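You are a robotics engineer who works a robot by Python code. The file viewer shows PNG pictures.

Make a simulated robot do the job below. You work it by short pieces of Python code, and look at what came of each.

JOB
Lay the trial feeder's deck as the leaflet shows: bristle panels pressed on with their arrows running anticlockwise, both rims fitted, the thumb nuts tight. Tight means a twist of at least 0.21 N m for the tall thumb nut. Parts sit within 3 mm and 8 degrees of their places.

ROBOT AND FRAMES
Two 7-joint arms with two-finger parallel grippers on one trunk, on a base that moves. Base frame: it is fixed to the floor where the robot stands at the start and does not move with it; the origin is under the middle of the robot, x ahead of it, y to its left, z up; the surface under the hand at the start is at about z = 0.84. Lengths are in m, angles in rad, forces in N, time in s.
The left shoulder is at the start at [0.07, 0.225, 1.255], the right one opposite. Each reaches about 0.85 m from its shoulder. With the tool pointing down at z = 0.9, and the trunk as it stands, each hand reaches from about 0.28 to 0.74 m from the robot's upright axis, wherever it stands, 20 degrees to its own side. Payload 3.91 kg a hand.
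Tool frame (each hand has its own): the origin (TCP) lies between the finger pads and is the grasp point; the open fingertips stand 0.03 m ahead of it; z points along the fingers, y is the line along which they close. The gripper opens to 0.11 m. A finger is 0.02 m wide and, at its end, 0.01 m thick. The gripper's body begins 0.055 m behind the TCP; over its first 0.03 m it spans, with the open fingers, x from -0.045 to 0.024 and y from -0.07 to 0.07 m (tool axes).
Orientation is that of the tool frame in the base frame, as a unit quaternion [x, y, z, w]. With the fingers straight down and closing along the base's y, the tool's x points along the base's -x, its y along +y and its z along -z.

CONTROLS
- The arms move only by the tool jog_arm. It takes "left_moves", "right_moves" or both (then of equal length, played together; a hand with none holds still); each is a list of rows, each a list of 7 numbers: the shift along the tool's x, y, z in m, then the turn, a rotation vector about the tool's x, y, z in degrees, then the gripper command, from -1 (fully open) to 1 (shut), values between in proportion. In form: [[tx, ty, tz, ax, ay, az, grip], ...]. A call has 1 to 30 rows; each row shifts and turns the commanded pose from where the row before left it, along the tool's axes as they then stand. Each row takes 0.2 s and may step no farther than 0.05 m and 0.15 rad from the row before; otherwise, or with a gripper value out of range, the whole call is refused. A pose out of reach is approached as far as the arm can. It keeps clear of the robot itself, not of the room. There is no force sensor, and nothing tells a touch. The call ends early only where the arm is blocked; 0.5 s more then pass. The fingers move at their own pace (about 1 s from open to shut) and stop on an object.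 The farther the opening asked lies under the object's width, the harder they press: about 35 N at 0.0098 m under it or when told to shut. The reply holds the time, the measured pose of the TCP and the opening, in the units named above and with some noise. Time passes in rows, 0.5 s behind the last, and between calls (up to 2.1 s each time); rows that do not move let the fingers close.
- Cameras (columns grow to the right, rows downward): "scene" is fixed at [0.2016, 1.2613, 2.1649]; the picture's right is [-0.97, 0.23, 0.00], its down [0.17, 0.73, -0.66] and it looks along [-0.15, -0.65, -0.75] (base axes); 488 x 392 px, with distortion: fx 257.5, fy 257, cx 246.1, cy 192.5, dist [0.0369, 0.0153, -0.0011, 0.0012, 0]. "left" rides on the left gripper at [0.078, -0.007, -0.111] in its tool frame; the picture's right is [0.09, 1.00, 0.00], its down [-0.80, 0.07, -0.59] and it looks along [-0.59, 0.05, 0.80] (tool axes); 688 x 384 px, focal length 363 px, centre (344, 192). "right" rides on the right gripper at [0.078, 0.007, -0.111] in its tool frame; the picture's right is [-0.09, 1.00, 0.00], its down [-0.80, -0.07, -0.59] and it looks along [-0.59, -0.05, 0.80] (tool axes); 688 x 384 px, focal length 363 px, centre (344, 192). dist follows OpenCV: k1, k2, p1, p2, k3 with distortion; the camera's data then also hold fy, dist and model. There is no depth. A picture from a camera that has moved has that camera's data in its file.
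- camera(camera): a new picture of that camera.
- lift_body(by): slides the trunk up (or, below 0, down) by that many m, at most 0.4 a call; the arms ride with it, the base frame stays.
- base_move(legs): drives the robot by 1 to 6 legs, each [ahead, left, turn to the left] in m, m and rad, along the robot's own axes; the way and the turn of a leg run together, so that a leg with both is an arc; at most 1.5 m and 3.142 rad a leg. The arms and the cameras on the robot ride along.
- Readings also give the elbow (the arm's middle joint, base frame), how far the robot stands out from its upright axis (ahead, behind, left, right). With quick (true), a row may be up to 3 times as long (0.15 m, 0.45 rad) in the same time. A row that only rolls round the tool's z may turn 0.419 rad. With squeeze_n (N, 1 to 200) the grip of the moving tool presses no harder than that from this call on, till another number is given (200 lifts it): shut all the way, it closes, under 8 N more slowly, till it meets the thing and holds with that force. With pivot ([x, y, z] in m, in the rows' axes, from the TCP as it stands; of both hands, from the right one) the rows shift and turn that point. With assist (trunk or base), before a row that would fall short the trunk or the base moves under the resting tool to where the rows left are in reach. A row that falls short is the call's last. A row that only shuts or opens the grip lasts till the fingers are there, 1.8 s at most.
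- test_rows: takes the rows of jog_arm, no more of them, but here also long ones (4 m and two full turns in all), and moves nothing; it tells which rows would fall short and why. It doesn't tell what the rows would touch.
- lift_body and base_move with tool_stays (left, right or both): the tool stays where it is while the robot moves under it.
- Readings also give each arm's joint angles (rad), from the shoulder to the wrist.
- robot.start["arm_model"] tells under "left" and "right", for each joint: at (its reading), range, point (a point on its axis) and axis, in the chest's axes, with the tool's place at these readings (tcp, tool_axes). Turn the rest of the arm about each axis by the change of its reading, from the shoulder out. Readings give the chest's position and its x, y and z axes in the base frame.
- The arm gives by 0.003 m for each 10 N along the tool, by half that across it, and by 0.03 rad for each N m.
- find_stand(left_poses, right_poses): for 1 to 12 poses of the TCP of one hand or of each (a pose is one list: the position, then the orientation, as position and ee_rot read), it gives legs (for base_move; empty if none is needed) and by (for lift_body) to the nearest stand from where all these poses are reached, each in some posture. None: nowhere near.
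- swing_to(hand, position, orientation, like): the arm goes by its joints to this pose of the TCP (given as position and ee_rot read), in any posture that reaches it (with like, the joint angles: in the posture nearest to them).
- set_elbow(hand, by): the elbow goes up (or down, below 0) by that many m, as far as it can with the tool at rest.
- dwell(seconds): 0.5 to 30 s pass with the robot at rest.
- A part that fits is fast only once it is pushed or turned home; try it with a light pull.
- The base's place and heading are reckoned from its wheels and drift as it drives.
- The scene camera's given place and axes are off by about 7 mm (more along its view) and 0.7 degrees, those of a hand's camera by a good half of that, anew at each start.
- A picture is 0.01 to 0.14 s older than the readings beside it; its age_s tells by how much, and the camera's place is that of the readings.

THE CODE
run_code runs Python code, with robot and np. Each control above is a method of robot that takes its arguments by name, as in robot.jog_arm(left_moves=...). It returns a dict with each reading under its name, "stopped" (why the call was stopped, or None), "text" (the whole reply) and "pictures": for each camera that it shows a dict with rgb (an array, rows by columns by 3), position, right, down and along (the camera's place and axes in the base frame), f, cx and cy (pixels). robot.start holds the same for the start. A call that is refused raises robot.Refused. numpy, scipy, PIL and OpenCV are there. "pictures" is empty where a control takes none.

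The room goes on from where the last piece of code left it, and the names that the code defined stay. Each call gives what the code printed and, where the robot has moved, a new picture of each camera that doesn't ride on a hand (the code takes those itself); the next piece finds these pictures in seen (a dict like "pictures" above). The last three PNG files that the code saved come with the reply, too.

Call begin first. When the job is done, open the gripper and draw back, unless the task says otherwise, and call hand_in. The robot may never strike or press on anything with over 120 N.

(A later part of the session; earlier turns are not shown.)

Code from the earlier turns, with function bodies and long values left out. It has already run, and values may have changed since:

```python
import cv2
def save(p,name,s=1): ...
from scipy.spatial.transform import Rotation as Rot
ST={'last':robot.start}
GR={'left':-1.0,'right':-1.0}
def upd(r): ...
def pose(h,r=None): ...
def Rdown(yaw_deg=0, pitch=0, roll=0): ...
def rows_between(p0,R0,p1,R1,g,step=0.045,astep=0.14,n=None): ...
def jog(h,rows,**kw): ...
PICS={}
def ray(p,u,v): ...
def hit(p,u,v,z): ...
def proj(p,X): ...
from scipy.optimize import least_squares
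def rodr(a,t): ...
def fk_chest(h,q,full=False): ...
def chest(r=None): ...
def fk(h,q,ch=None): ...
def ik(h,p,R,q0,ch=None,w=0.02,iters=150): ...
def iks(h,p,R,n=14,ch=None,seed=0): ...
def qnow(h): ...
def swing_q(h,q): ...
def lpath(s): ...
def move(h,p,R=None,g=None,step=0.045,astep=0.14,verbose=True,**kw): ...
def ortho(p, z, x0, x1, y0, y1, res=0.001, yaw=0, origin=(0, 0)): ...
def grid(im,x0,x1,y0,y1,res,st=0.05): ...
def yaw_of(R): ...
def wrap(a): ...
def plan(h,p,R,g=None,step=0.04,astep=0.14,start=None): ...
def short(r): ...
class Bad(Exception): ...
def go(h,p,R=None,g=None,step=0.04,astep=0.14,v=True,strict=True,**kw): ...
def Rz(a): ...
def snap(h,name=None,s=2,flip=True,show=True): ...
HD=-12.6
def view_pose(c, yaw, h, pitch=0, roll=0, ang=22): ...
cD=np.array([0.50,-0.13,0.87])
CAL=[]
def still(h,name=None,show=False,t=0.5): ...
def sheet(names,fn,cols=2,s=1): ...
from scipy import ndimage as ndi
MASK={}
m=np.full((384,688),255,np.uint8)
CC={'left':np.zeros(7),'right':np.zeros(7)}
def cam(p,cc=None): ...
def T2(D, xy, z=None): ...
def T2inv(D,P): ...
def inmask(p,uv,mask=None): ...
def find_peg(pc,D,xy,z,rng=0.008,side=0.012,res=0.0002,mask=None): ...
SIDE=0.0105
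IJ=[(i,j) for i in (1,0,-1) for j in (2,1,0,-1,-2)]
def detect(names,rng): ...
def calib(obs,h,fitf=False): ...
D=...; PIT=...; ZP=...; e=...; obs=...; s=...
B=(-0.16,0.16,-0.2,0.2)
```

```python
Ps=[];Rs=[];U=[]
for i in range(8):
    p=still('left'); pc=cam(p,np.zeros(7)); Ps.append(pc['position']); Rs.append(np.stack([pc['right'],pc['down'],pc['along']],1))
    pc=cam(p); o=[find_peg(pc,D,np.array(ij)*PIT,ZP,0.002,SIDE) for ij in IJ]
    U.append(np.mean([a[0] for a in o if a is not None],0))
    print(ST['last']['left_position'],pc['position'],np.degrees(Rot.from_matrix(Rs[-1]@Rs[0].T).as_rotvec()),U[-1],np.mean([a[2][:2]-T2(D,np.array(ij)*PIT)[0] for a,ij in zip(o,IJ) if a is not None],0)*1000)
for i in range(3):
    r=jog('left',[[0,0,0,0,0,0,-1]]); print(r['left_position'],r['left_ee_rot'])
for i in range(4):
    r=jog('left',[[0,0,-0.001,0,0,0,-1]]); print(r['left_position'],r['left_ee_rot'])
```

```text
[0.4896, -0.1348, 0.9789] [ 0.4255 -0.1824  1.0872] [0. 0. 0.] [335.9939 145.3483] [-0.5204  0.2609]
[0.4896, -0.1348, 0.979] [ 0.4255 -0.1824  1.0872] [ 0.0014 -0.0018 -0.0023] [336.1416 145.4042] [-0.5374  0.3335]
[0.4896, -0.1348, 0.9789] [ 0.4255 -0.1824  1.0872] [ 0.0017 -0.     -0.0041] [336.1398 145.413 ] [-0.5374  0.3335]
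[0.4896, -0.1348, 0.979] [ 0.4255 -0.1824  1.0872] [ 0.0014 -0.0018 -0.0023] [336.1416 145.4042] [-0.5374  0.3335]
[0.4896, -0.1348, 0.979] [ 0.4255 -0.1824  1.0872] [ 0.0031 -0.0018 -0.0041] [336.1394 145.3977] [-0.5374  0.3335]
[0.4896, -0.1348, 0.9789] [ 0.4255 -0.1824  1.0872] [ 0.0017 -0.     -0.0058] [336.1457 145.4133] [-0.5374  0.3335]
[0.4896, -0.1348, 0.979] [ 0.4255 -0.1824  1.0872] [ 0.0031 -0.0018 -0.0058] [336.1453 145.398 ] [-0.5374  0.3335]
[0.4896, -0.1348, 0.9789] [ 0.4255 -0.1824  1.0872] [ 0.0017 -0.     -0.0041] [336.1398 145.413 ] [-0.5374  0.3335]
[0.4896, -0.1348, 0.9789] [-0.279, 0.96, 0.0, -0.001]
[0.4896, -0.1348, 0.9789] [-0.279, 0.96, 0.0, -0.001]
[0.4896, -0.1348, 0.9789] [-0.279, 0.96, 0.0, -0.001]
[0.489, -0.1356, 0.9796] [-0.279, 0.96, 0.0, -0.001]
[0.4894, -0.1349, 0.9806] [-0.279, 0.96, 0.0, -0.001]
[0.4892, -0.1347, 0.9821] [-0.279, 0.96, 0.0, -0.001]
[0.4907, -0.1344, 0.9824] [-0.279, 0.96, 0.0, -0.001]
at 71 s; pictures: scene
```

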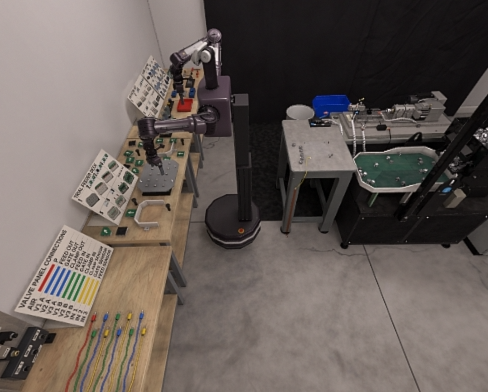

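```python
def pegobs(p,rng=0.003,ijs=IJ,mask=None):
    pc=cam(p); o=[(ij,find_peg(pc,D,np.array(ij)*PIT,ZP,rng,SIDE,mask=mask)) for ij in ijs]
    return [(ij,a[0],a[1]) for ij,a in o if a is not None]
def pnp(p,o,ref=None,wr=100):
    pc=cam(ref or p); X=T2(D,np.array([a[0] for a in o])*PIT,ZP); uv=np.array([a[1] for a in o])
    def mk(x):
        R=Rot.from_rotvec(x[3:]); return dict(pc,position=pc['position']+x[:3],right=R.apply(pc['right']),down=R.apply(pc['down']),along=R.apply(pc['along']))
    s=least_squares(lambda x:np.r_[(proj(mk(x),X)-uv).ravel(),x[3:]*wr],np.zeros(6),loss='soft_l1',f_scale=0.5,x_scale=0.001)
    return s.x,mk(s.x),s.fun[:-3]
p,R=view_pose([0.498,-0.154,0.90],D[2]-180,0.22); go('left',p,R)
ref=still('left')
cum=np.zeros(3)
for st in [(0,0,0),(1,0,0),(1,0,0),(1,0,0),(-1,0,0),(-1,0,0),(-1,0,0),(0,1,0),(0,1,0),(0,-2,0),(0,0,-1),(0,0,1),(20,0,0),(-20,0,0),(0,20,0),(0,-20,0),(0,0,-20),(0,0,20)]:
    cum+=st
    r=jog('left',[[*(np.array(st)*0.001),0,0,0,-1]]); p=still('left')
    x,_,e=pnp(p,pegobs(p),ref,1e5); Rt=ref['tcp'][1].inv()
    Mr=lambda p:Rot.from_matrix(np.stack([p['right'],p['down'],p['along']],1))
    print(cum,'vis',(Rt.apply(x[:3])*1000).round(2),'read',(Rt.apply(np.array(p['position'])-ref['position'])*1000).round(2),'rot',np.degrees((Mr(p)*Mr(ref).inv()).as_rotvec()).round(3),e.std().round(2))
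```

```text
left [ 0.5069 -0.1578  1.0095] e [-1.7 -1.3  0.5] re [-0.21  0.14 -0.05] w 0.11 q [ 1.53  0.48 -1.85  1.54 -1.27 -0.03 -0.52]
[0. 0. 0.] vis [ 0.63 -0.48 -0.31] read [ 0.02  0.1  -0.1 ] rot [-0.001 -0.009 -0.029] 0.16
[1. 0. 0.] vis [ 1.04 -0.4   0.17] read [0.46 0.2  0.4 ] rot [ 0.001 -0.001 -0.036] 0.16
[2. 0. 0.] vis [ 2.59 -0.31 -0.45] read [ 2.96 -0.1  -0.11] rot [0.019 0.123 0.056] 0.21
[3. 0. 0.] vis [ 3.53 -0.38  0.13] read [3.52 0.48 0.79] rot [-0.031  0.106  0.008] 0.19
[2. 0. 0.] vis [ 2.45 -0.2  -0.01] read [ 1.31  0.3  -1.  ] rot [0.095 0.057 0.051] 0.17
[1. 0. 0.] vis [ 1.3  -0.18  0.04] read [ 1.29 -0.21  0.1 ] rot [-0.     0.013  0.034] 0.19
[0. 0. 0.] vis [ 0.16 -0.2   0.12] read [0.02 0.92 0.5 ] rot [ 0.011  0.092 -0.03 ] 0.17
[0. 1. 0.] vis [0.34 1.31 0.29] read [1.18 1.05 0.2 ] rot [-0.037 -0.071  0.014] 0.16
[0. 2. 0.] vis [0.42 1.26 0.2 ] read [1.28 1.03 0.2 ] rot [-0.033 -0.073  0.026] 0.17
[0. 0. 0.] vis [ 0.57 -0.35 -0.6 ] read [ 0.94  0.49 -0.4 ] rot [ 0.024  0.066 -0.013] 0.18
[ 0.  0. -1.] vis [ 0.16 -0.37 -1.34] read [-0.22  0.78 -0.6 ] rot [ 0.057  0.106 -0.062] 0.12
[0. 0. 0.] vis [ 0.06 -0.34 -0.27] read [-0.2   0.46  0.3 ] rot [-0.006  0.1   -0.083] 0.17
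[20.  0.  0.] vis [20.26 -0.3   0.42] read [21.05  0.23  0.26] rot [ 0.046 -0.024 -0.03 ] 0.27
[0. 0. 0.] vis [-0.15 -0.51 -0.52] read [-0.97 -0.59 -0.8 ] rot [-0.053  0.026 -0.031] 0.15
[ 0. 20.  0.] vis [ 0.22 20.07  0.62] read [-0.06 21.31  2.25] rot [0.102 0.083 0.006] 0.22
[0. 0. 0.] vis [ 0.3  -1.03  0.2 ] read [ 0.49 -0.94 -0.2 ] rot [0.06  0.029 0.078] 0.16
[  0.   0. -20.] vis [  0.45  -0.32 -20.73] read [  1.67   1.59 -21.5 ] rot [ 0.114  0.029 -0.001] 0.18
[0. 0. 0.] vis [ 0.84 -0.62 -0.53] read [ 1.75 -0.43 -0.1 ] rot [ 0.09   0.037 -0.016] 0.13
at 95 s; pictures: scene
```

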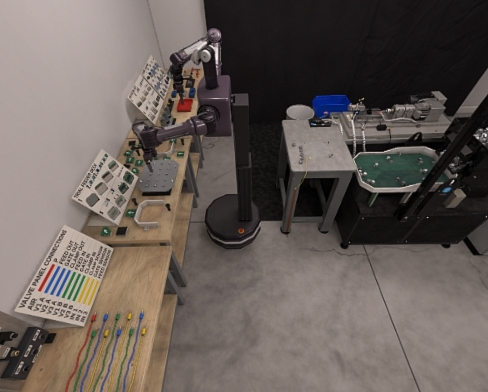

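```python
EST={}
_pose=lambda h:(np.array(ST['last'][h+'_position'],float), Rot.from_quat(ST['last'][h+'_ee_rot']))
def resync(h=None):
    for k in ([h] if h else ['left','right']):
        p,R=_pose(k); EST[k]=dict(p=p,R=R,P=0.7**2)
resync()
def pose(h,r=None): return EST[h]['p'].copy(),EST[h]['R']
def jog(h,rows,contact=False,**kw):
    r=robot.jog_arm(**{h+'_moves':rows},**kw); upd(r); E=EST[h]; dist=0; ang=0
    for w in rows:
        E['p']=E['p']+E['R'].apply(w[:3]); E['R']=E['R']*Rot.from_rotvec(np.radians(w[3:6])); dist+=np.linalg.norm(w[:3]); ang+=np.linalg.norm(w[3:6])
    GR[h]=rows[-1][6]
    p,R=_pose(h); r['dev']=(p-E['p'])*1000; r['rdev']=np.degrees((R*E['R'].inv()).as_rotvec())
    if r['stopped'] or short(r):
        print('STOP',r['stopped'],short(r)); resync(h)
    elif not contact and (dist>0.0005 or ang>0.3):
        if np.linalg.norm(r['dev'])>4: print('large deviation',r['dev'].round(1))
        E['P']+=min(0.4,0.05+dist*2+ang*0.003)**2; k=E['P']/(E['P']+0.65**2)
        E['p']=E['p']+k*(p-E['p']); E['P']*=1-k; E['R']=Rot.from_rotvec(np.radians(r['rdev'])*k)*E['R']
    return r
def snap(h,name=None,s=2,flip=True,show=True,filt=True):
    r=robot.camera(camera=h); p=dict(r['pictures'][h])
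    p['tcp_raw']=_pose(h); p['tcp']=pose(h) if filt else _pose(h); p['hand']=h; p['q']=qnow(h); p['w']=ST['last'][h+'_gripper_width']
    p['position_raw']=np.array(p['position']); p['position']=p['position_raw']+(p['tcp'][0]-p['tcp_raw'][0])
    if name:
        PICS[name]=p
        a=p['rgb'][::-1,::-1] if flip else p['rgb']
        if show: save(np.ascontiguousarray(a),name+'.png',s)
    return p
def go(h,p,R=None,g=None,step=0.04,astep=0.14,v=True,strict=True,fine=0,**kw):
    if R is None: R=pose(h)[1]
    if g is not None: GR[h]=g
    for it in range(1+fine):
        rows=plan(h,p,R,None,step,astep)
        for i in range(0,len(rows),30):
            r=jog(h,rows[i:i+30],**kw)
            if r['stopped'] or short(r):
                print('!!',r[h+'_position'],r[h+'_joint angles'])
                if strict: raise Bad()
                return r
    if v: print(h,pose(h)[0].round(4),'dev',r['dev'].round(1),'rdev',r['rdev'].round(2),'w',r[h+'_gripper_width'],'q',np.round(r[h+'_joint angles'],2))
    return r
cD=np.array([0.498,-0.154,0.90])
CAL2=[]
for i,(yw,hh,pt,rl,off) in enumerate([(-180,0.30,0,0,0),(-180,0.19,0,0,0.03),(-200,0.22,15,0,0.03),(-160,0.22,-12,0,0),(-135,0.2,0,-12,0.03),(-90,0.19,0,0,0),(-90,0.28,0,12,0),(-90,0.22,-15,0,0),(-45,0.2,0,0,0.03),(-10,0.19,0,0,0.03),(-10,0.28,10,0,0)]):
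    p,R=view_pose(cD+[0,off,0],D[2]+yw,hh,pt,rl)
    try: go('left',p,R)
    except Bad: continue
    still('left','cb%d'%i); CAL2.append('cb%d'%i)
sheet(CAL2,'sheet.png',3,0.7)
```

```text
left [ 0.5382 -0.1641  1.0888] dev [-3.3 -0.1 -0.3] rdev [ 0.11 -0.01  0.06] w 0.11 q [ 1.81  0.42 -1.98  1.52 -1.26  0.22 -0.48]
left [ 0.4961 -0.1238  0.9791] dev [-1.6 -0.3  0.2] rdev [ 0.11 -0.01  0.06] w 0.11 q [ 1.63  0.51 -2.09  1.63 -1.08  0.01 -0.46]
left [ 0.5501 -0.1581  1.0328] dev [ 1.5 -0.3 -0.5] rdev [0.13 0.07 0.31] w 0.11 q [ 1.7   0.13 -2.2   1.06 -1.32  0.54 -1.04]
left [ 0.4832 -0.1555  0.9951] dev [-1.2  0.5 -0.3] rdev [-0.33 -0.21 -0.08] w 0.11 q [ 1.64  0.46 -2.04  1.78 -1.14 -0.25  0.07]
left [ 0.4915 -0.1048  0.9913] dev [-0.6  0.5 -0.3] rdev [0.03 0.09 0.25] w 0.11 q [ 1.56  0.8  -1.96  1.85 -0.98 -0.16  0.21]
left [ 0.498  -0.1553  0.9789] dev [ 0.8 -0.2 -0.4] rdev [ 0.27  0.21 -0.01] w 0.11 q [ 1.47  0.48 -1.84  1.54 -1.26 -0.09  1.05]
left [ 0.5417 -0.1255  1.0714] dev [-1.3  0.9 -0. ] rdev [-0.36 -0.11 -0.05] w 0.11 q [ 1.8   0.39 -2.08  1.34 -1.33  0.46  0.9 ]
left [ 0.493  -0.174   0.9927] dev [-1.3 -2.5  0.2] rdev [-0.12 -0.03  0.03] w 0.11 q [ 1.68  0.13 -2.17  1.44 -1.25  0.1   1.29]
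left [ 0.4967 -0.1209  0.9893] dev [0.4 1.9 0.7] rdev [-0.06 -0.1   0.23] w 0.11 q [ 1.61  0.55 -2.02  1.65 -1.14 -0.01  1.87]
left [ 0.4992 -0.1245  0.9788] dev [ 0.4  0.1 -0.7] rdev [-0.09  0.14 -0.04] w 0.11 q [ 1.52  0.55 -1.94  1.6  -1.18 -0.05  2.43]
left [ 0.4255 -0.123   1.084 ] dev [-0.3 -0.8 -0.6] rdev [ 0.02 -0.19  0.23] w 0.11 q [ 1.71  0.73 -1.84  2.14 -1.31 -0.18  2.79]
at 119 s; pictures: scene, sheet.png
```

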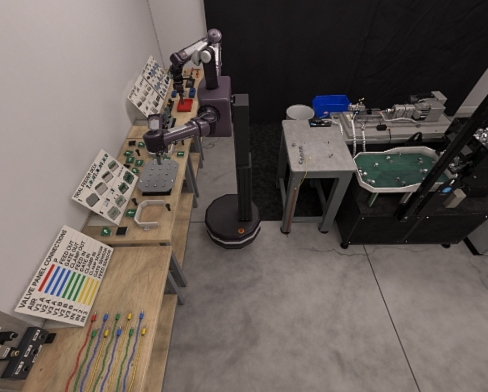

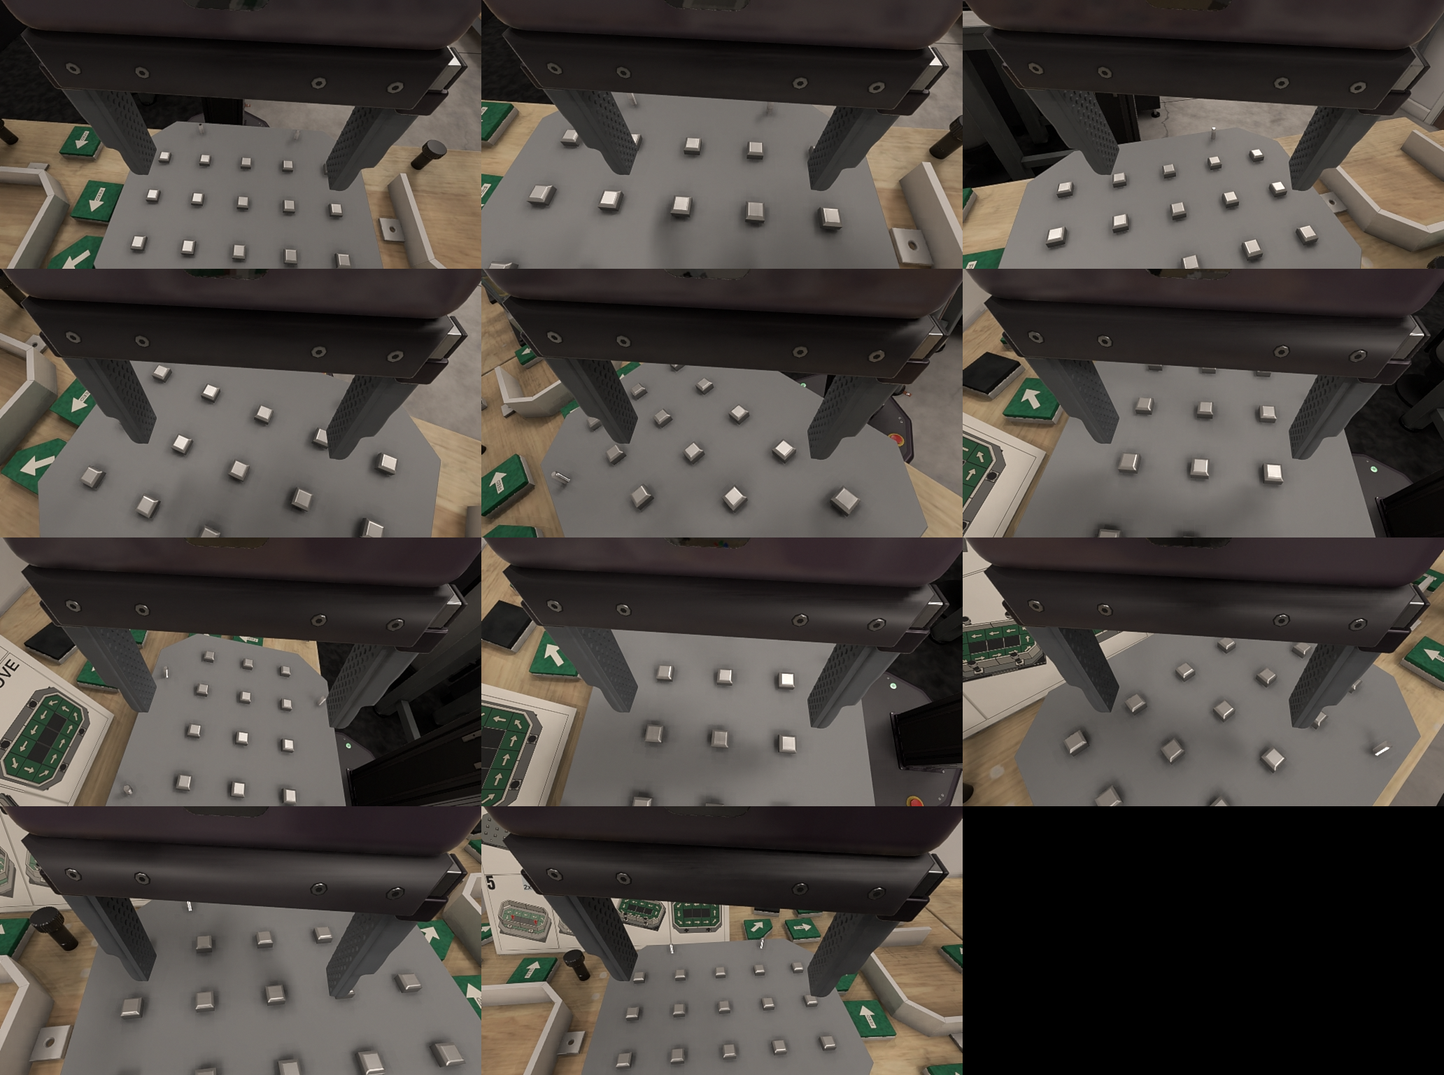

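```python
def calib2(obs,h,raw=True,sp=0.0007,sr=0.001,fitf=False):
    names=sorted(set(o[0] for o in obs)); G={n:(np.array([o[1] for o in obs if o[0]==n]),np.array([o[2] for o in obs if o[0]==n])) for n in names}
    def res(x):
        cc=np.r_[x[:6],x[11] if fitf else 0]; out=[]
        for k,n in enumerate(names):
            p=PICS[n]; d=x[14+6*k:20+6*k]; R=Rot.from_rotvec(d[3:])
            pc=cam(dict(p,position=p.get('position_raw',p['position']) if raw else p['position']),cc)
            pc=dict(pc,position=pc['position']+d[:3],right=R.apply(pc['right']),down=R.apply(pc['down']),along=R.apply(pc['along']))
            xy=G[n][0]*x[9]
            out.append(((proj(pc,T2(x[6:9],xy,x[10]+xy@x[12:14]))-G[n][1])/0.25).ravel())
        d=x[14:].reshape(-1,6)
        return np.r_[np.concatenate(out),x[:3]/0.004,x[3:6]/0.01,x[11]/0.01,(d[:,:3]/sp).ravel(),(d[:,3:]/sr).ravel()]
    x0=np.r_[CC[h][:6],D,PIT,ZP,0,0,0,np.zeros(6*len(names))]
    s=least_squares(res,x0,loss='soft_l1',f_scale=2,x_scale=np.r_[[.001]*3+[.003]*3+[.001,.001,.2,.0002,.001,.003,.002,.002],[0.001]*(6*len(names))])
    return s,names
obs=detect(CAL+CAL2,0.003)
for raw in [True,False]:
    s,names=calib2(obs,'left',raw); print(raw,s.cost,s.x[:14]); d=s.x[14:].reshape(-1,6); print(d.std(0)*1000)
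    print(np.sqrt(np.diag(np.linalg.inv(s.jac.T@s.jac)))[:14])
    print((d[[i for i,n in enumerate(names) if n.startswith('cb')],:3]*1000).round(1).T)
s,names=calib2(obs,'left',True,fitf=True); print(s.cost,s.x[:14])
```

```text
True 326.7996055689216 [ -0.0006  -0.002    0.0012  -0.0076  -0.0034   0.0043   0.4981  -0.1539 -13.2038   0.0559   0.9042  -0.      -0.001   -0.0015]
[0.5439 0.4267 0.6091 0.5629 0.4701 0.974 ]
[0.0004 0.0008 0.0015 0.0009 0.0024 0.0033 0.0002 0.0002 0.2321 0.0002 0.0013 0.01   0.0009 0.0007]
[[ 0.2 -0.2 -1.1 -0.6  0.1  0.   0.2 -0.5  0.6  0.1  0.6]
 [ 0.2  1.1 -0.6 -0.1 -0.1  0.   0.2  0.4 -0.4 -0.4  0.4]
 [-0.1  0.1 -0.9  0.6 -0.7 -0.5  0.2  0.2 -0.5  0.7  0.8]]
False 336.72621710574776 [ -0.0007  -0.0007  -0.0009  -0.0077  -0.0031   0.004    0.4982  -0.154  -13.1841   0.056    0.9063  -0.      -0.001   -0.0016]
[0.7516 0.6218 0.6354 0.6407 0.5309 0.9777]
[0.0004 0.0009 0.0015 0.0009 0.0025 0.0034 0.0002 0.0002 0.2354 0.0002 0.0015 0.01   0.0009 0.0007]
[[-1.1 -1.  -1.1 -0.   0.8 -0.   0.9 -1.4 -0.   0.6  1. ]
 [-0.1  0.9 -1.3 -0.3  0.4  0.3  0.2  0.7 -1.5  0.5  0.4]
 [-0.6  0.5 -1.   0.4 -0.1 -0.5  0.1  0.3 -0.7  1.1  0.4]]
323.13750631809563 [ -0.0006  -0.0023   0.0008  -0.0077  -0.0033   0.0045   0.4981  -0.1538 -13.2122   0.0556   0.9042   0.0062  -0.0011  -0.0015]
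at 119 s; pictures: none, as the robot has not moved
```

```python
s,names=calib2(obs,'left',True); x=s.x
CC['left']=np.r_[x[:6],0]; D=x[6:9].copy(); PIT=0.056; ZP=0.9045
import inspect
def jog(h,rows,contact=False,**kw):
    r=robot.jog_arm(**{h+'_moves':rows},**kw); upd(r); E=EST[h]; dist=0; ang=0
    for w in rows:
        E['p']=E['p']+E['R'].apply(w[:3]); E['R']=E['R']*Rot.from_rotvec(np.radians(w[3:6])); dist+=np.linalg.norm(w[:3]); ang+=np.linalg.norm(w[3:6])
    GR[h]=rows[-1][6]
    p,R=_pose(h); r['dev']=(p-E['p'])*1000; r['rdev']=np.degrees((R*E['R'].inv()).as_rotvec())
    if r['stopped'] or short(r):
        print('STOP',r['stopped'],short(r)); resync(h)
    elif not contact and (dist>0.0005 or ang>0.3):
        if np.linalg.norm(r['dev'])>4.5: print('large deviation',r['dev'].round(1))
        E['P']+=min(0.9,0.1+dist*8+ang*0.02)**2; k=E['P']/(E['P']+0.6**2)
        E['p']=E['p']+k*(p-E['p']); E['P']*=1-k; E['R']=Rot.from_rotvec(np.radians(r['rdev'])*k)*E['R']
    return r
def gw(w): return float(np.clip(1-2*w/0.11,-1,1))
def grip(h,w,**kw):
    r=jog(h,[[0,0,0,0,0,0,gw(w)]],**kw); r=upd(robot.dwell(seconds=0.5)); return r[h+'_gripper_width']
p,R=view_pose(cD,D[2]-10,0.22); go('left',p,R)
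for w in [0.11,0.07,0.054,0.02,0.0]:
    print(grip('left',w)); snap('left','f%d'%(w*1000),show=False)
grip('left',0.11)
sheet([PICS[n]['rgb'][::-1,::-1][120:300,130:580] for n in ['f110','f70','f54','f20','f0']],'sheet.png',2,2)
```

```text
left [ 0.4903 -0.1493  1.0097] dev [3.1 0.6 1. ] rdev [ 0.05  0.22 -0.11] w 0.11 q [ 1.56  0.5  -1.89  1.62 -1.25 -0.04  2.51]
0.11
0.0701
0.0537
0.0199
0.0
at 129 s; pictures: scene, sheet.png
```

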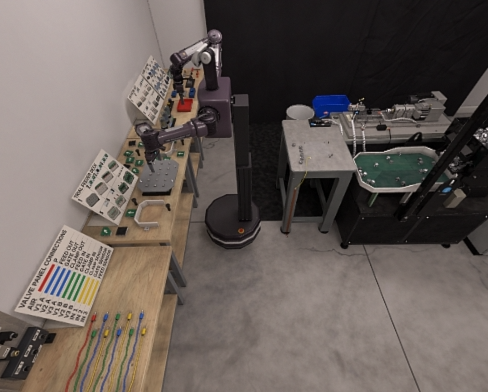

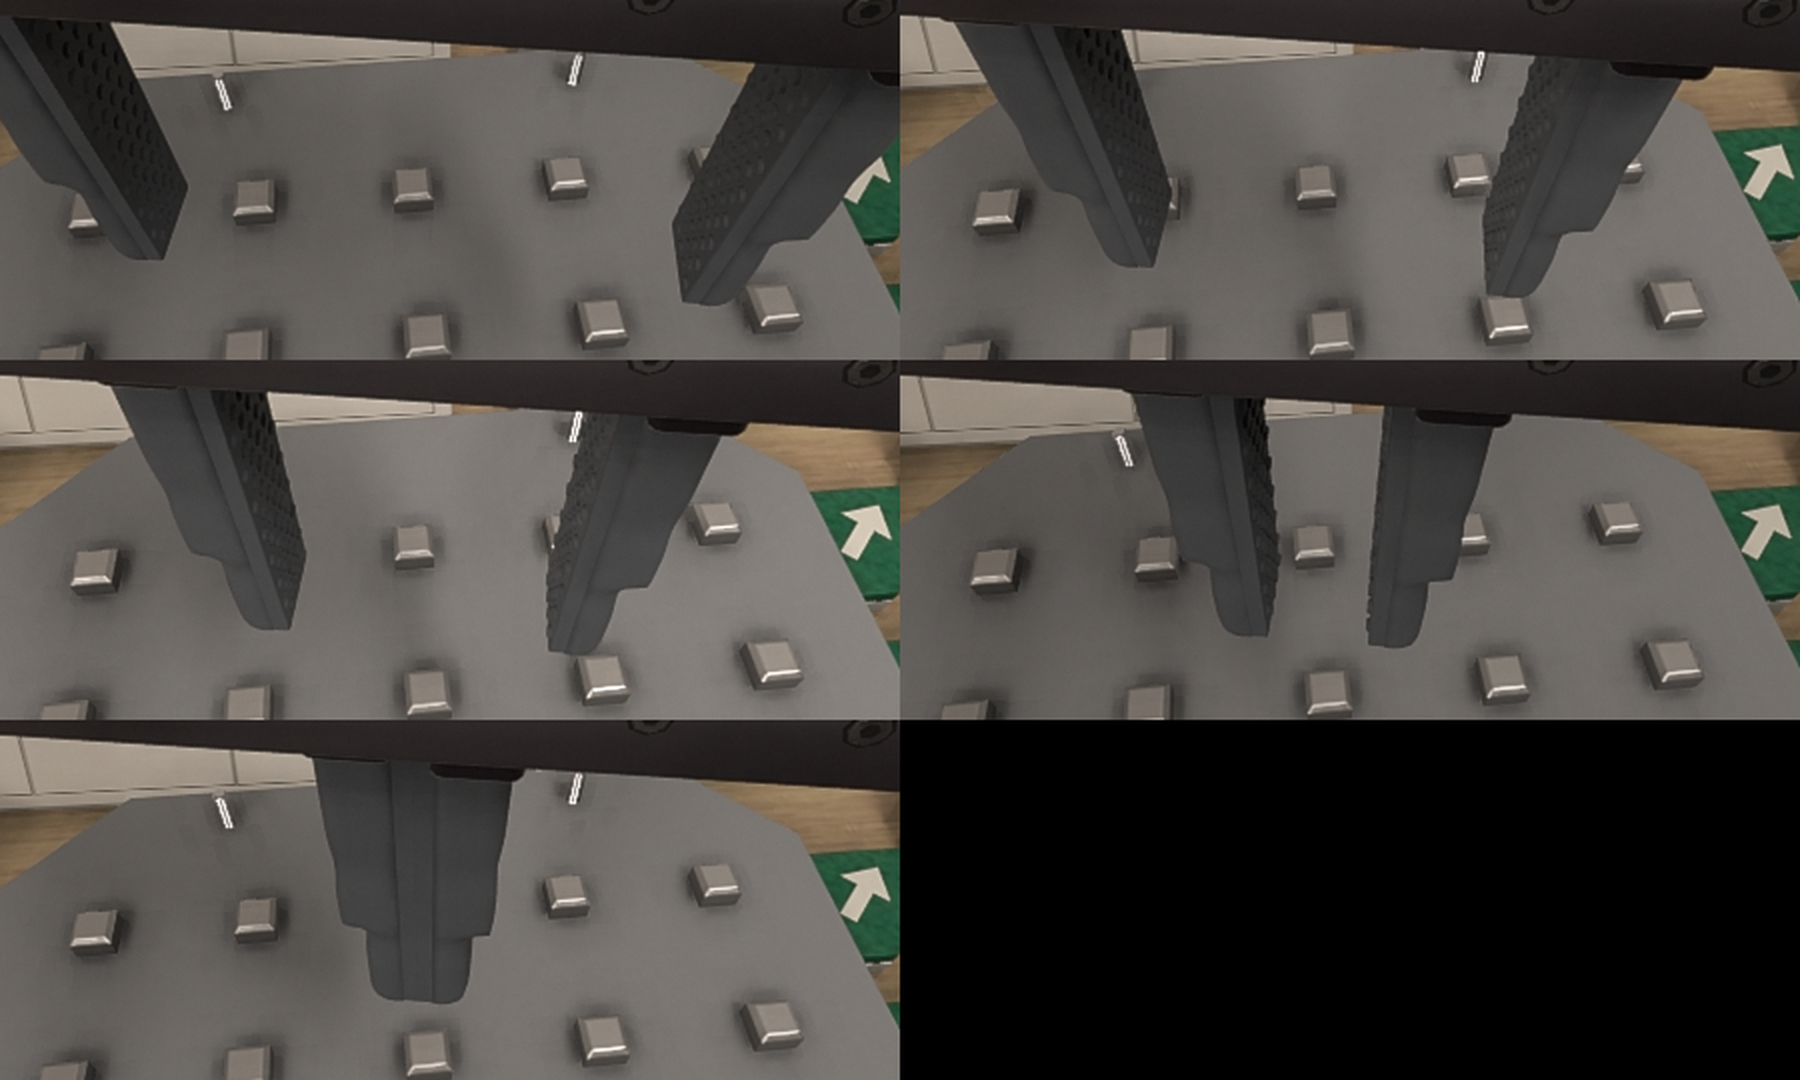

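```python
def mount(h):
    ps=[p for p in PICS.values() if p.get('hand')==h and 'tcp_raw' in p]
    t=np.mean([p['tcp_raw'][1].inv().apply(p['position_raw']-p['tcp_raw'][0]) for p in ps],0)
    R=Rot.concatenate([p['tcp_raw'][1].inv()*Rot.from_matrix(np.stack([p['right'],p['down'],p['along']],1)) for p in ps]).mean()
    return t,R
MT={'left':mount('left')}; print(MT['left'][0],MT['left'][1].as_matrix().T)
def camtool(p):
    t,R=MT[p['hand']]; M=R.as_matrix()
    return cam(dict(p,position=t,right=M[:,0],down=M[:,1],along=M[:,2]))
ct=camtool(PICS['f110']); print(ct['position'])
def uf(u,v): return 688-u,384-v
for nm,(a,b),w in [('near',((211.5,250),(471.5,270.5)),0.11),('far',((224,213.5),(466.5,231)),0.11),('near',((257,253.5),(423.5,267.5)),0.0701),('near',((275,255),(405,265.5)),0.0537),('near',((314,258),(365,262.5)),0.0199)]:
    o,d1=ray(ct,*uf(*a)); _,d2=ray(ct,*uf(*b))
    s=np.linalg.lstsq(np.c_[d1,-d2],np.array([0,w,0]),rcond=None)[0]
    print(nm,w,(o+d1*s[0])*1000,(o+d2*s[1])*1000, 'at z=30:',hit(ct,*uf(*a),0.03)*1000,hit(ct,*uf(*b),0.03)*1000)
```

```text
[ 0.0783 -0.0069 -0.1123] [[ 0.0874  0.9962  0.0001]
 [-0.801   0.0703 -0.5946]
 [-0.5923  0.0518  0.804 ]]
[ 0.0791 -0.0076 -0.1101]
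near 0.11 [10.3542 55.005  29.3996] [ 10.7144 -54.9936  29.5765] at z=30: [10.0582 55.2746 30.    ] [ 10.5069 -55.1371  30.    ]
far 0.11 [-8.3922 54.8533 29.2836] [ -8.1853 -55.1462  29.4133] at z=30: [-8.842  55.1745 30.    ] [ -8.5525 -55.346   30.    ]
near 0.0701 [10.7496 34.9593 28.678 ] [ 11.2979 -35.1353  28.9465] at z=30: [10.0982 35.3651 30.    ] [ 10.7839 -35.3437  30.    ]
near 0.0537 [12.084  26.5706 26.1072] [ 12.3495 -27.1278  26.2375] at z=30: [10.1677 27.5483 30.    ] [ 10.5065 -27.6655  30.    ]
near 0.0199 [15.8694  9.2587 18.4795] [ 16.0978 -10.638   18.5914] at z=30: [10.2012 10.7728 30.    ] [ 10.5097 -10.9037  30.    ]
at 129 s; pictures: none, as the robot has not moved
```

```python
def DP(x,y,z): return T2(D,[x,y],z)[0]
def RD(yaw,pitch=0,roll=0): return Rdown(D[2]+yaw,pitch,roll)
go('left',DP(0.03,-0.10,1.15),RD(-55,15)); still('left','s1',True)
go('left',DP(-0.05,-0.13,1.12),RD(-90,10)); still('left','s2',True)
go('left',DP(0.07,0.30,1.15),RD(0,0)); still('left','s3',True)
```

```text
left [ 0.5041 -0.2589  1.1492] dev [-0.4 -1.1 -1.1] rdev [ 0.23 -0.16 -0.23] w 0.1096 q [ 1.82  0.41 -1.78  1.67 -1.19  0.12  1.9 ]
left [ 0.4171 -0.27    1.1206] dev [-3.5 -1.3  0.8] rdev [ 0.11 -0.11  0.01] w 0.1096 q [ 1.84  0.32 -1.85  1.81 -1.15  0.21  1.51]
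left [0.6349 0.1233 1.1493] dev [ 0.3  1.5 -1. ] rdev [ 0.01  0.11 -0.12] w 0.1096 q [ 2.    0.85 -2.19  1.21 -1.4   0.36  1.87]
at 137 s; pictures: scene, s1.png, s2.png, s3.png
```

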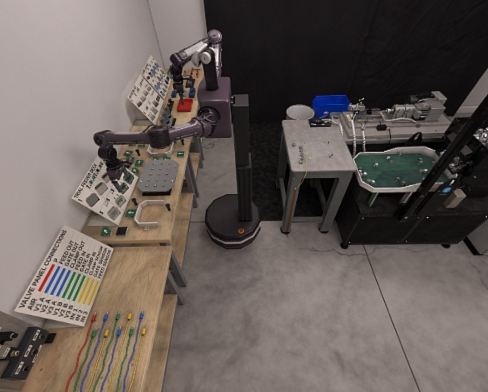

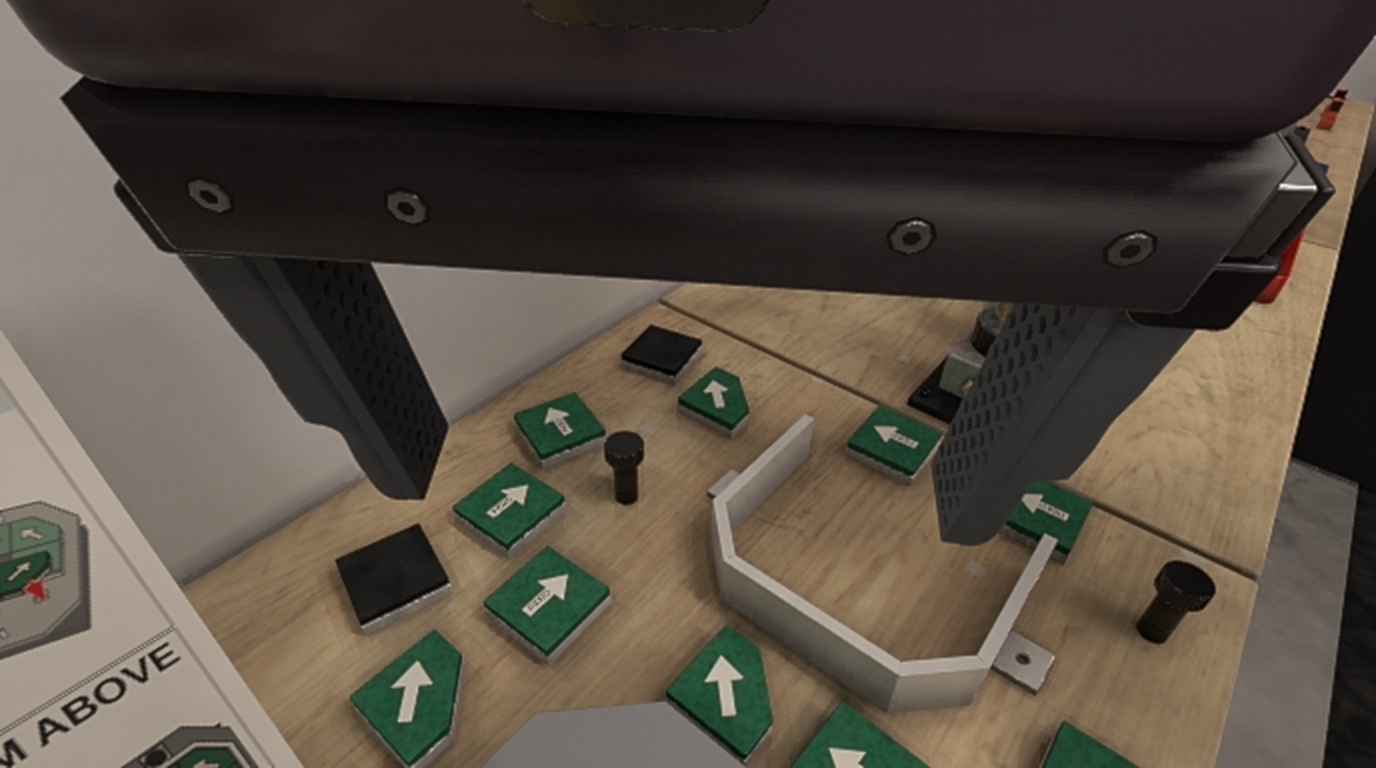

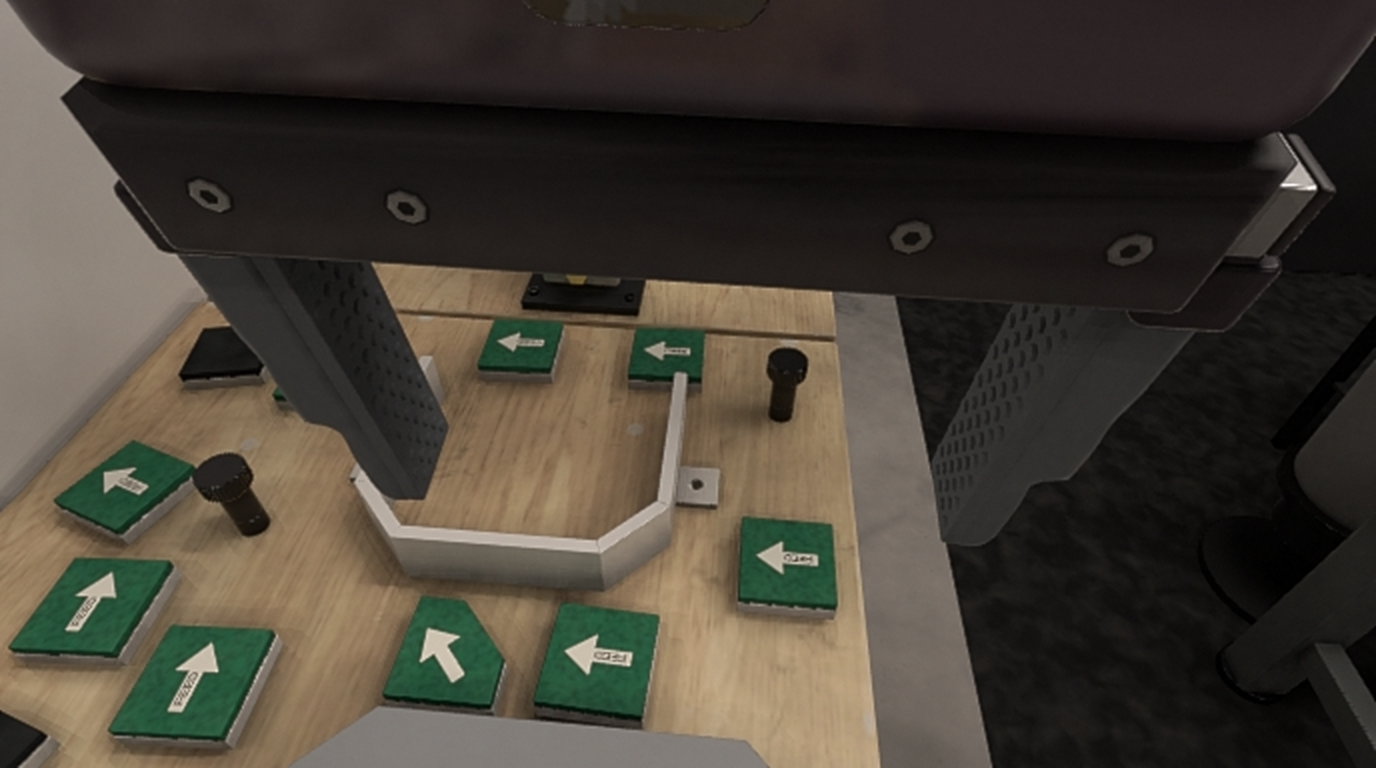

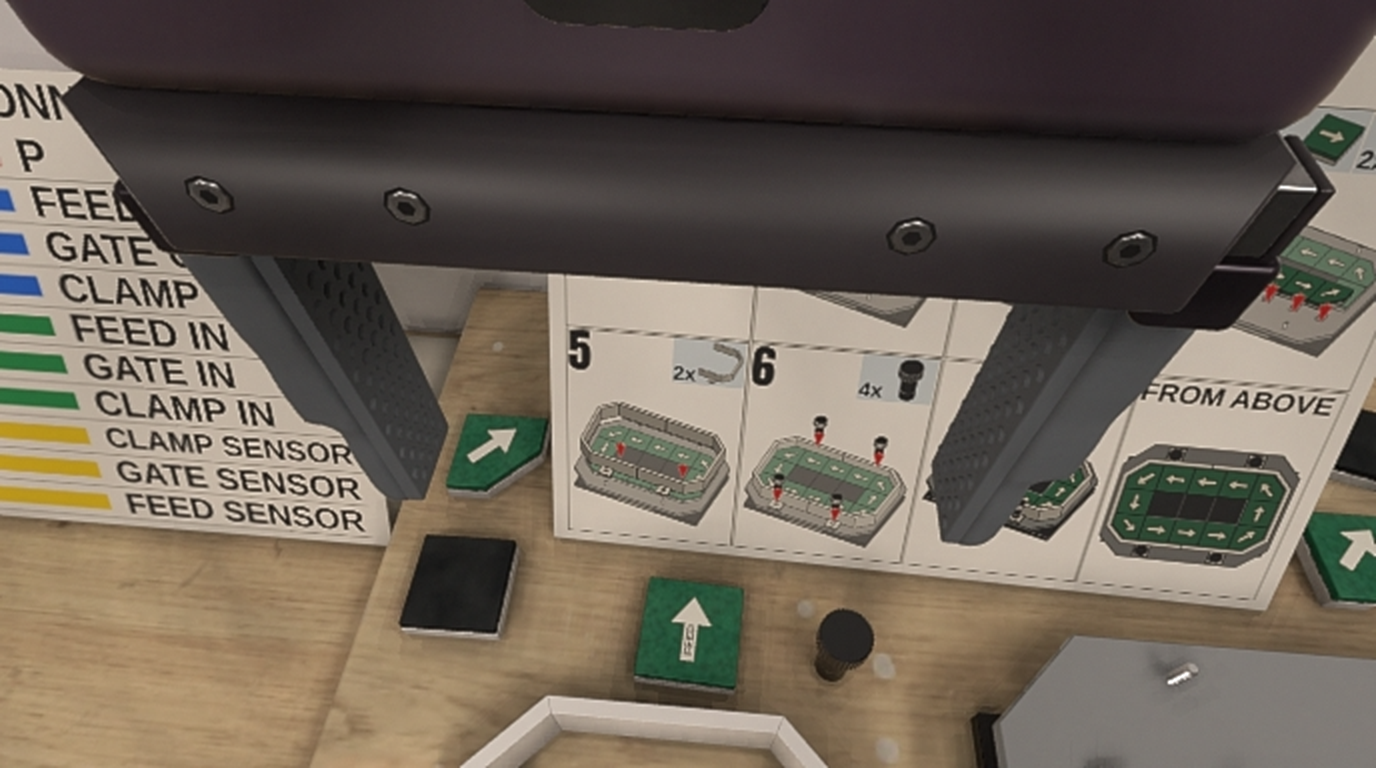

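```python
def tri(*obs):
    A=np.zeros((3,3));b=np.zeros(3);rs=[]
    for n,u,v in obs:
        o,d=ray(cam(PICS[n]),*uf(u/2,v/2)); M=np.eye(3)-np.outer(d,d); A+=M;b+=M@o; rs.append((o,M))
    X=np.linalg.solve(A,b); return np.r_[T2inv(D,X)[0],X[2]],[round(1000*np.linalg.norm(M@(X-o)),1) for o,M in rs]
print('spot',tri(('s1',975,568),('s2',635,429)))
print('spot2',tri(('s3',884,665),('sv_l2',511,436)) if 'hand' in PICS['sv_l2'] else '')
print('arrow tip',tri(('s1',568,574),('s2',214,642)),tri(('s1',527,483),('s2',112,572)),tri(('s1',723,655),('s2',425,627)))
print('nut top',tri(('s1',1186,580),('s2',787,361)),tri(('s1',623,443),('s2',222,471)))
print('rim top',tri(('s1',902,662),('s2',600,541)),tri(('s1',1047,537),('s2',680,373)))
print('lug',tri(('s1',1022,658),('s2',697,484)))
B=(-0.2,0.45,-0.6,0.55)
def oD(n,z,B,res=0.001,st=0.05): return grid(ortho(cam(PICS[n]),z,*B,res,D[2],D[:2]),*B,res,st)
B1=(-0.2,0.42,-0.6,0.0); B2=(-0.1,0.52,0.0,0.6)
sheet([oD('s1',0.853,B1),oD('s2',0.853,B1),oD('s3',0.853,B2)],'sheet.png',3)
```

```text
spot (array([ 0.008 , -0.4195,  0.7987]), [np.float64(0.6), np.float64(0.6)])
spot2 
arrow tip (array([ 0.2244, -0.2147,  0.8143]), [np.float64(0.9), np.float64(0.9)]) (array([ 0.3192, -0.2575,  0.8074]), [np.float64(0.4), np.float64(0.4)]) (array([ 0.0893, -0.2136,  0.8563]), [np.float64(0.8), np.float64(0.8)])
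nut top (array([-0.1028, -0.4296,  0.8701]), [np.float64(0.6), np.float64(0.6)]) (array([ 0.2756, -0.3254,  0.83  ]), [np.float64(0.7), np.float64(0.7)])
rim top (array([ 0.0107, -0.2899,  0.8351]), [np.float64(0.4), np.float64(0.4)]) (array([-0.0249, -0.4392,  0.842 ]), [np.float64(1.3), np.float64(1.3)])
lug (array([-0.0447, -0.3597,  0.8104]), [np.float64(0.8), np.float64(0.8)])
at 137 s; pictures: sheet.png
```

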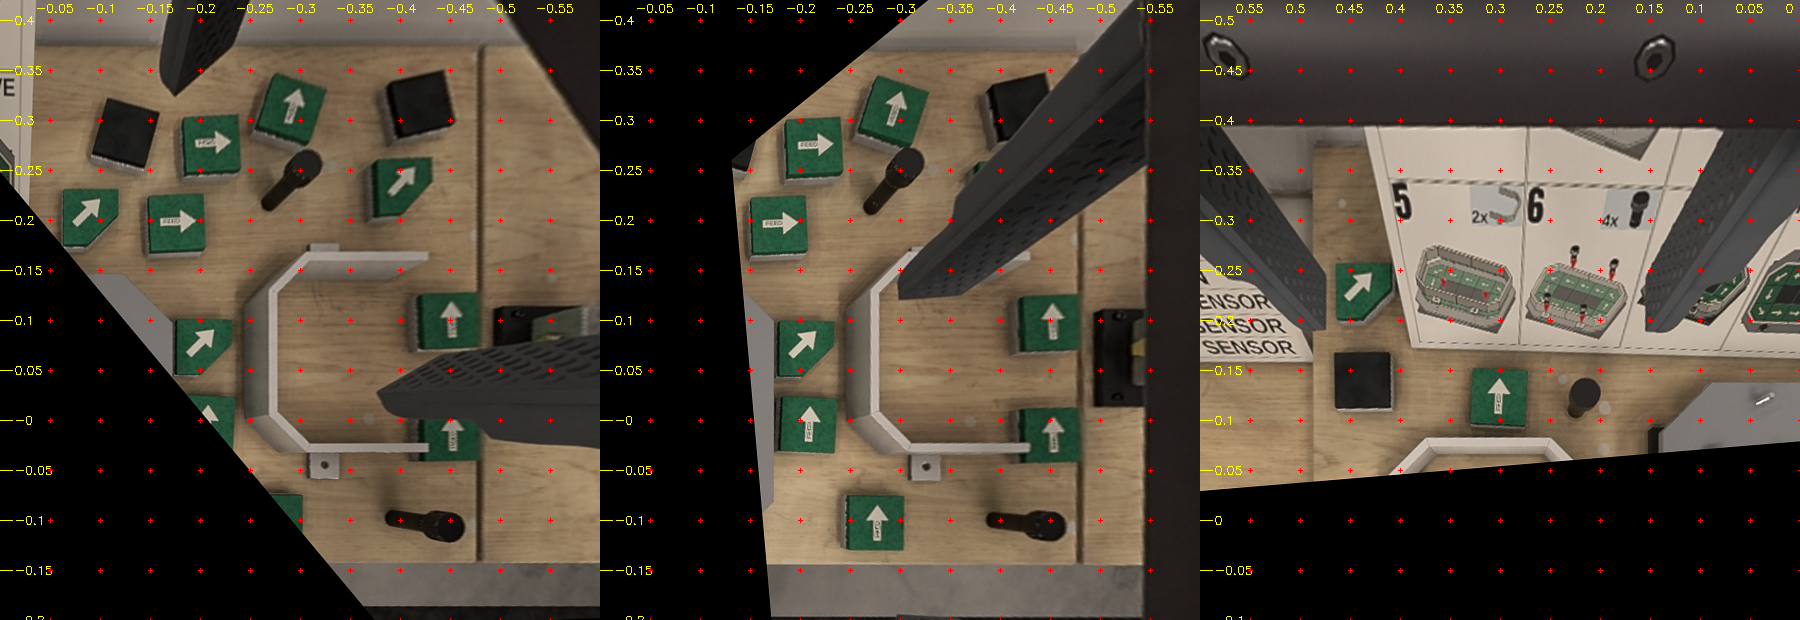

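```python
for n,h in [('leaf1','left'),('leaf2','left'),('sv_l1','left'),('sv_l2','left'),('sv_r1','right')]: PICS[n]['hand']=h
print('5',tri(('s3',580,348),('leaf2',307,527),('leaf1',348,648)))
print('6',tri(('s3',763,366),('leaf2',468,545),('leaf1',489,666)))
print('F',tri(('s3',1146,392),('leaf2',803,571),('leaf1',783,698)))
print('BL',tri(('s3',556,537),('leaf2',260,735),('sv_l1',652,301)))
print('BR',tri(('s3',1268,609),('sv_l2',827,399)))
print('spot2',tri(('s3',884,665),('sv_l2',511,436),('sv_l1',933,394)))
print('arrowS8',tri(('s3',696,597),('sv_l1',773,335)))
print('nut',tri(('s3',846,636),('sv_l1',906,343),('sv_l2',452,391)))
print('valve BR',tri(('s3',388,546),('sv_l1',501,332),('sv_l2',146,368)))
print('valve TR',tri(('leaf1',229,452),('leaf2',155,312)))
go('left',DP(-0.02,-0.02,1.2),RD(-10,0))
p0,R0=pose('right'); print(T2inv(D,p0),p0)
rows=plan('right',DP(-0.08,-0.33,1.25),RD(90,35)); print(robot.test_rows(right_moves=rows[:30])['text'],len(rows))
```

```text
5 (array([0.2328, 0.3705, 0.9612]), [np.float64(0.4), np.float64(2.6), np.float64(2.4)])
6 (array([0.2305, 0.2723, 0.9595]), [np.float64(0.1), np.float64(2.7), np.float64(2.8)])
F (array([0.2269, 0.0783, 0.9625]), [np.float64(0.3), np.float64(2.0), np.float64(1.8)])
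BL (array([0.1752, 0.3909, 0.8453]), [np.float64(1.9), np.float64(1.1), np.float64(1.1)])
BR (array([ 0.1647, -0.0296,  0.846 ]), [np.float64(0.9), np.float64(0.9)])
spot2 (array([0.1185, 0.1927, 0.8361]), [np.float64(1.3), np.float64(0.4), np.float64(1.3)])
arrowS8 (array([0.1425, 0.302 , 0.8543]), [np.float64(1.9), np.float64(1.9)])
nut (array([0.1175, 0.2225, 0.8862]), [np.float64(1.6), np.float64(1.5), np.float64(1.4)])
valve BR (array([0.1768, 0.5134, 0.801 ]), [np.float64(3.5), np.float64(5.1), np.float64(4.0)])
valve TR (array([0.3464, 0.526 , 1.043 ]), [np.float64(2.5), np.float64(2.5)])
left [ 0.4748 -0.1698  1.201 ] dev [ 1.  -1.3  1.3] rdev [-0.14 -0.09  0.25] w 0.1096 q [ 2.14  0.45 -1.98  1.81 -1.3   0.45  2.71]
[[-0.1549 -0.4761]] [ 0.2385 -0.582   1.2214]
every row is in reach 15
at 140 s; pictures: scene
```

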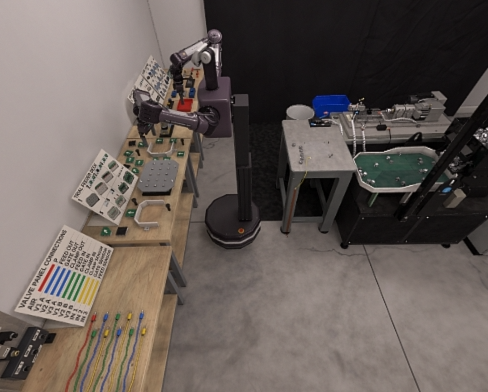

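```python
rows=plan('right',DP(-0.08,-0.28,1.25),RD(80,75)); t=robot.test_rows(right_moves=rows[:30])['text']; print(t,len(rows))
if t.startswith('every'):
    go('right',DP(-0.08,-0.28,1.25),RD(80,75)); still('right','h1',True)
    go('left',DP(-0.02,-0.02,1.2),RD(-90,0)); still('right','h2',True)
```

```text
every row is in reach 19
right [ 0.3559 -0.4087  1.2502] dev [-0.4 -0.7  0.2] rdev [ 0.3   0.08 -0.03] w 0.1099 q [ 0.74  1.68 -0.96  2.24 -0.2   0.75  1.22]
left [ 0.4732 -0.1694  1.1989] dev [-1.1 -0.8 -1.5] rdev [-0.07  0.09 -0.19] w 0.1096 q [ 2.27  0.39 -2.16  1.84 -1.13  0.54  1.37]
at 148 s; pictures: scene, h1.png, h2.png
```

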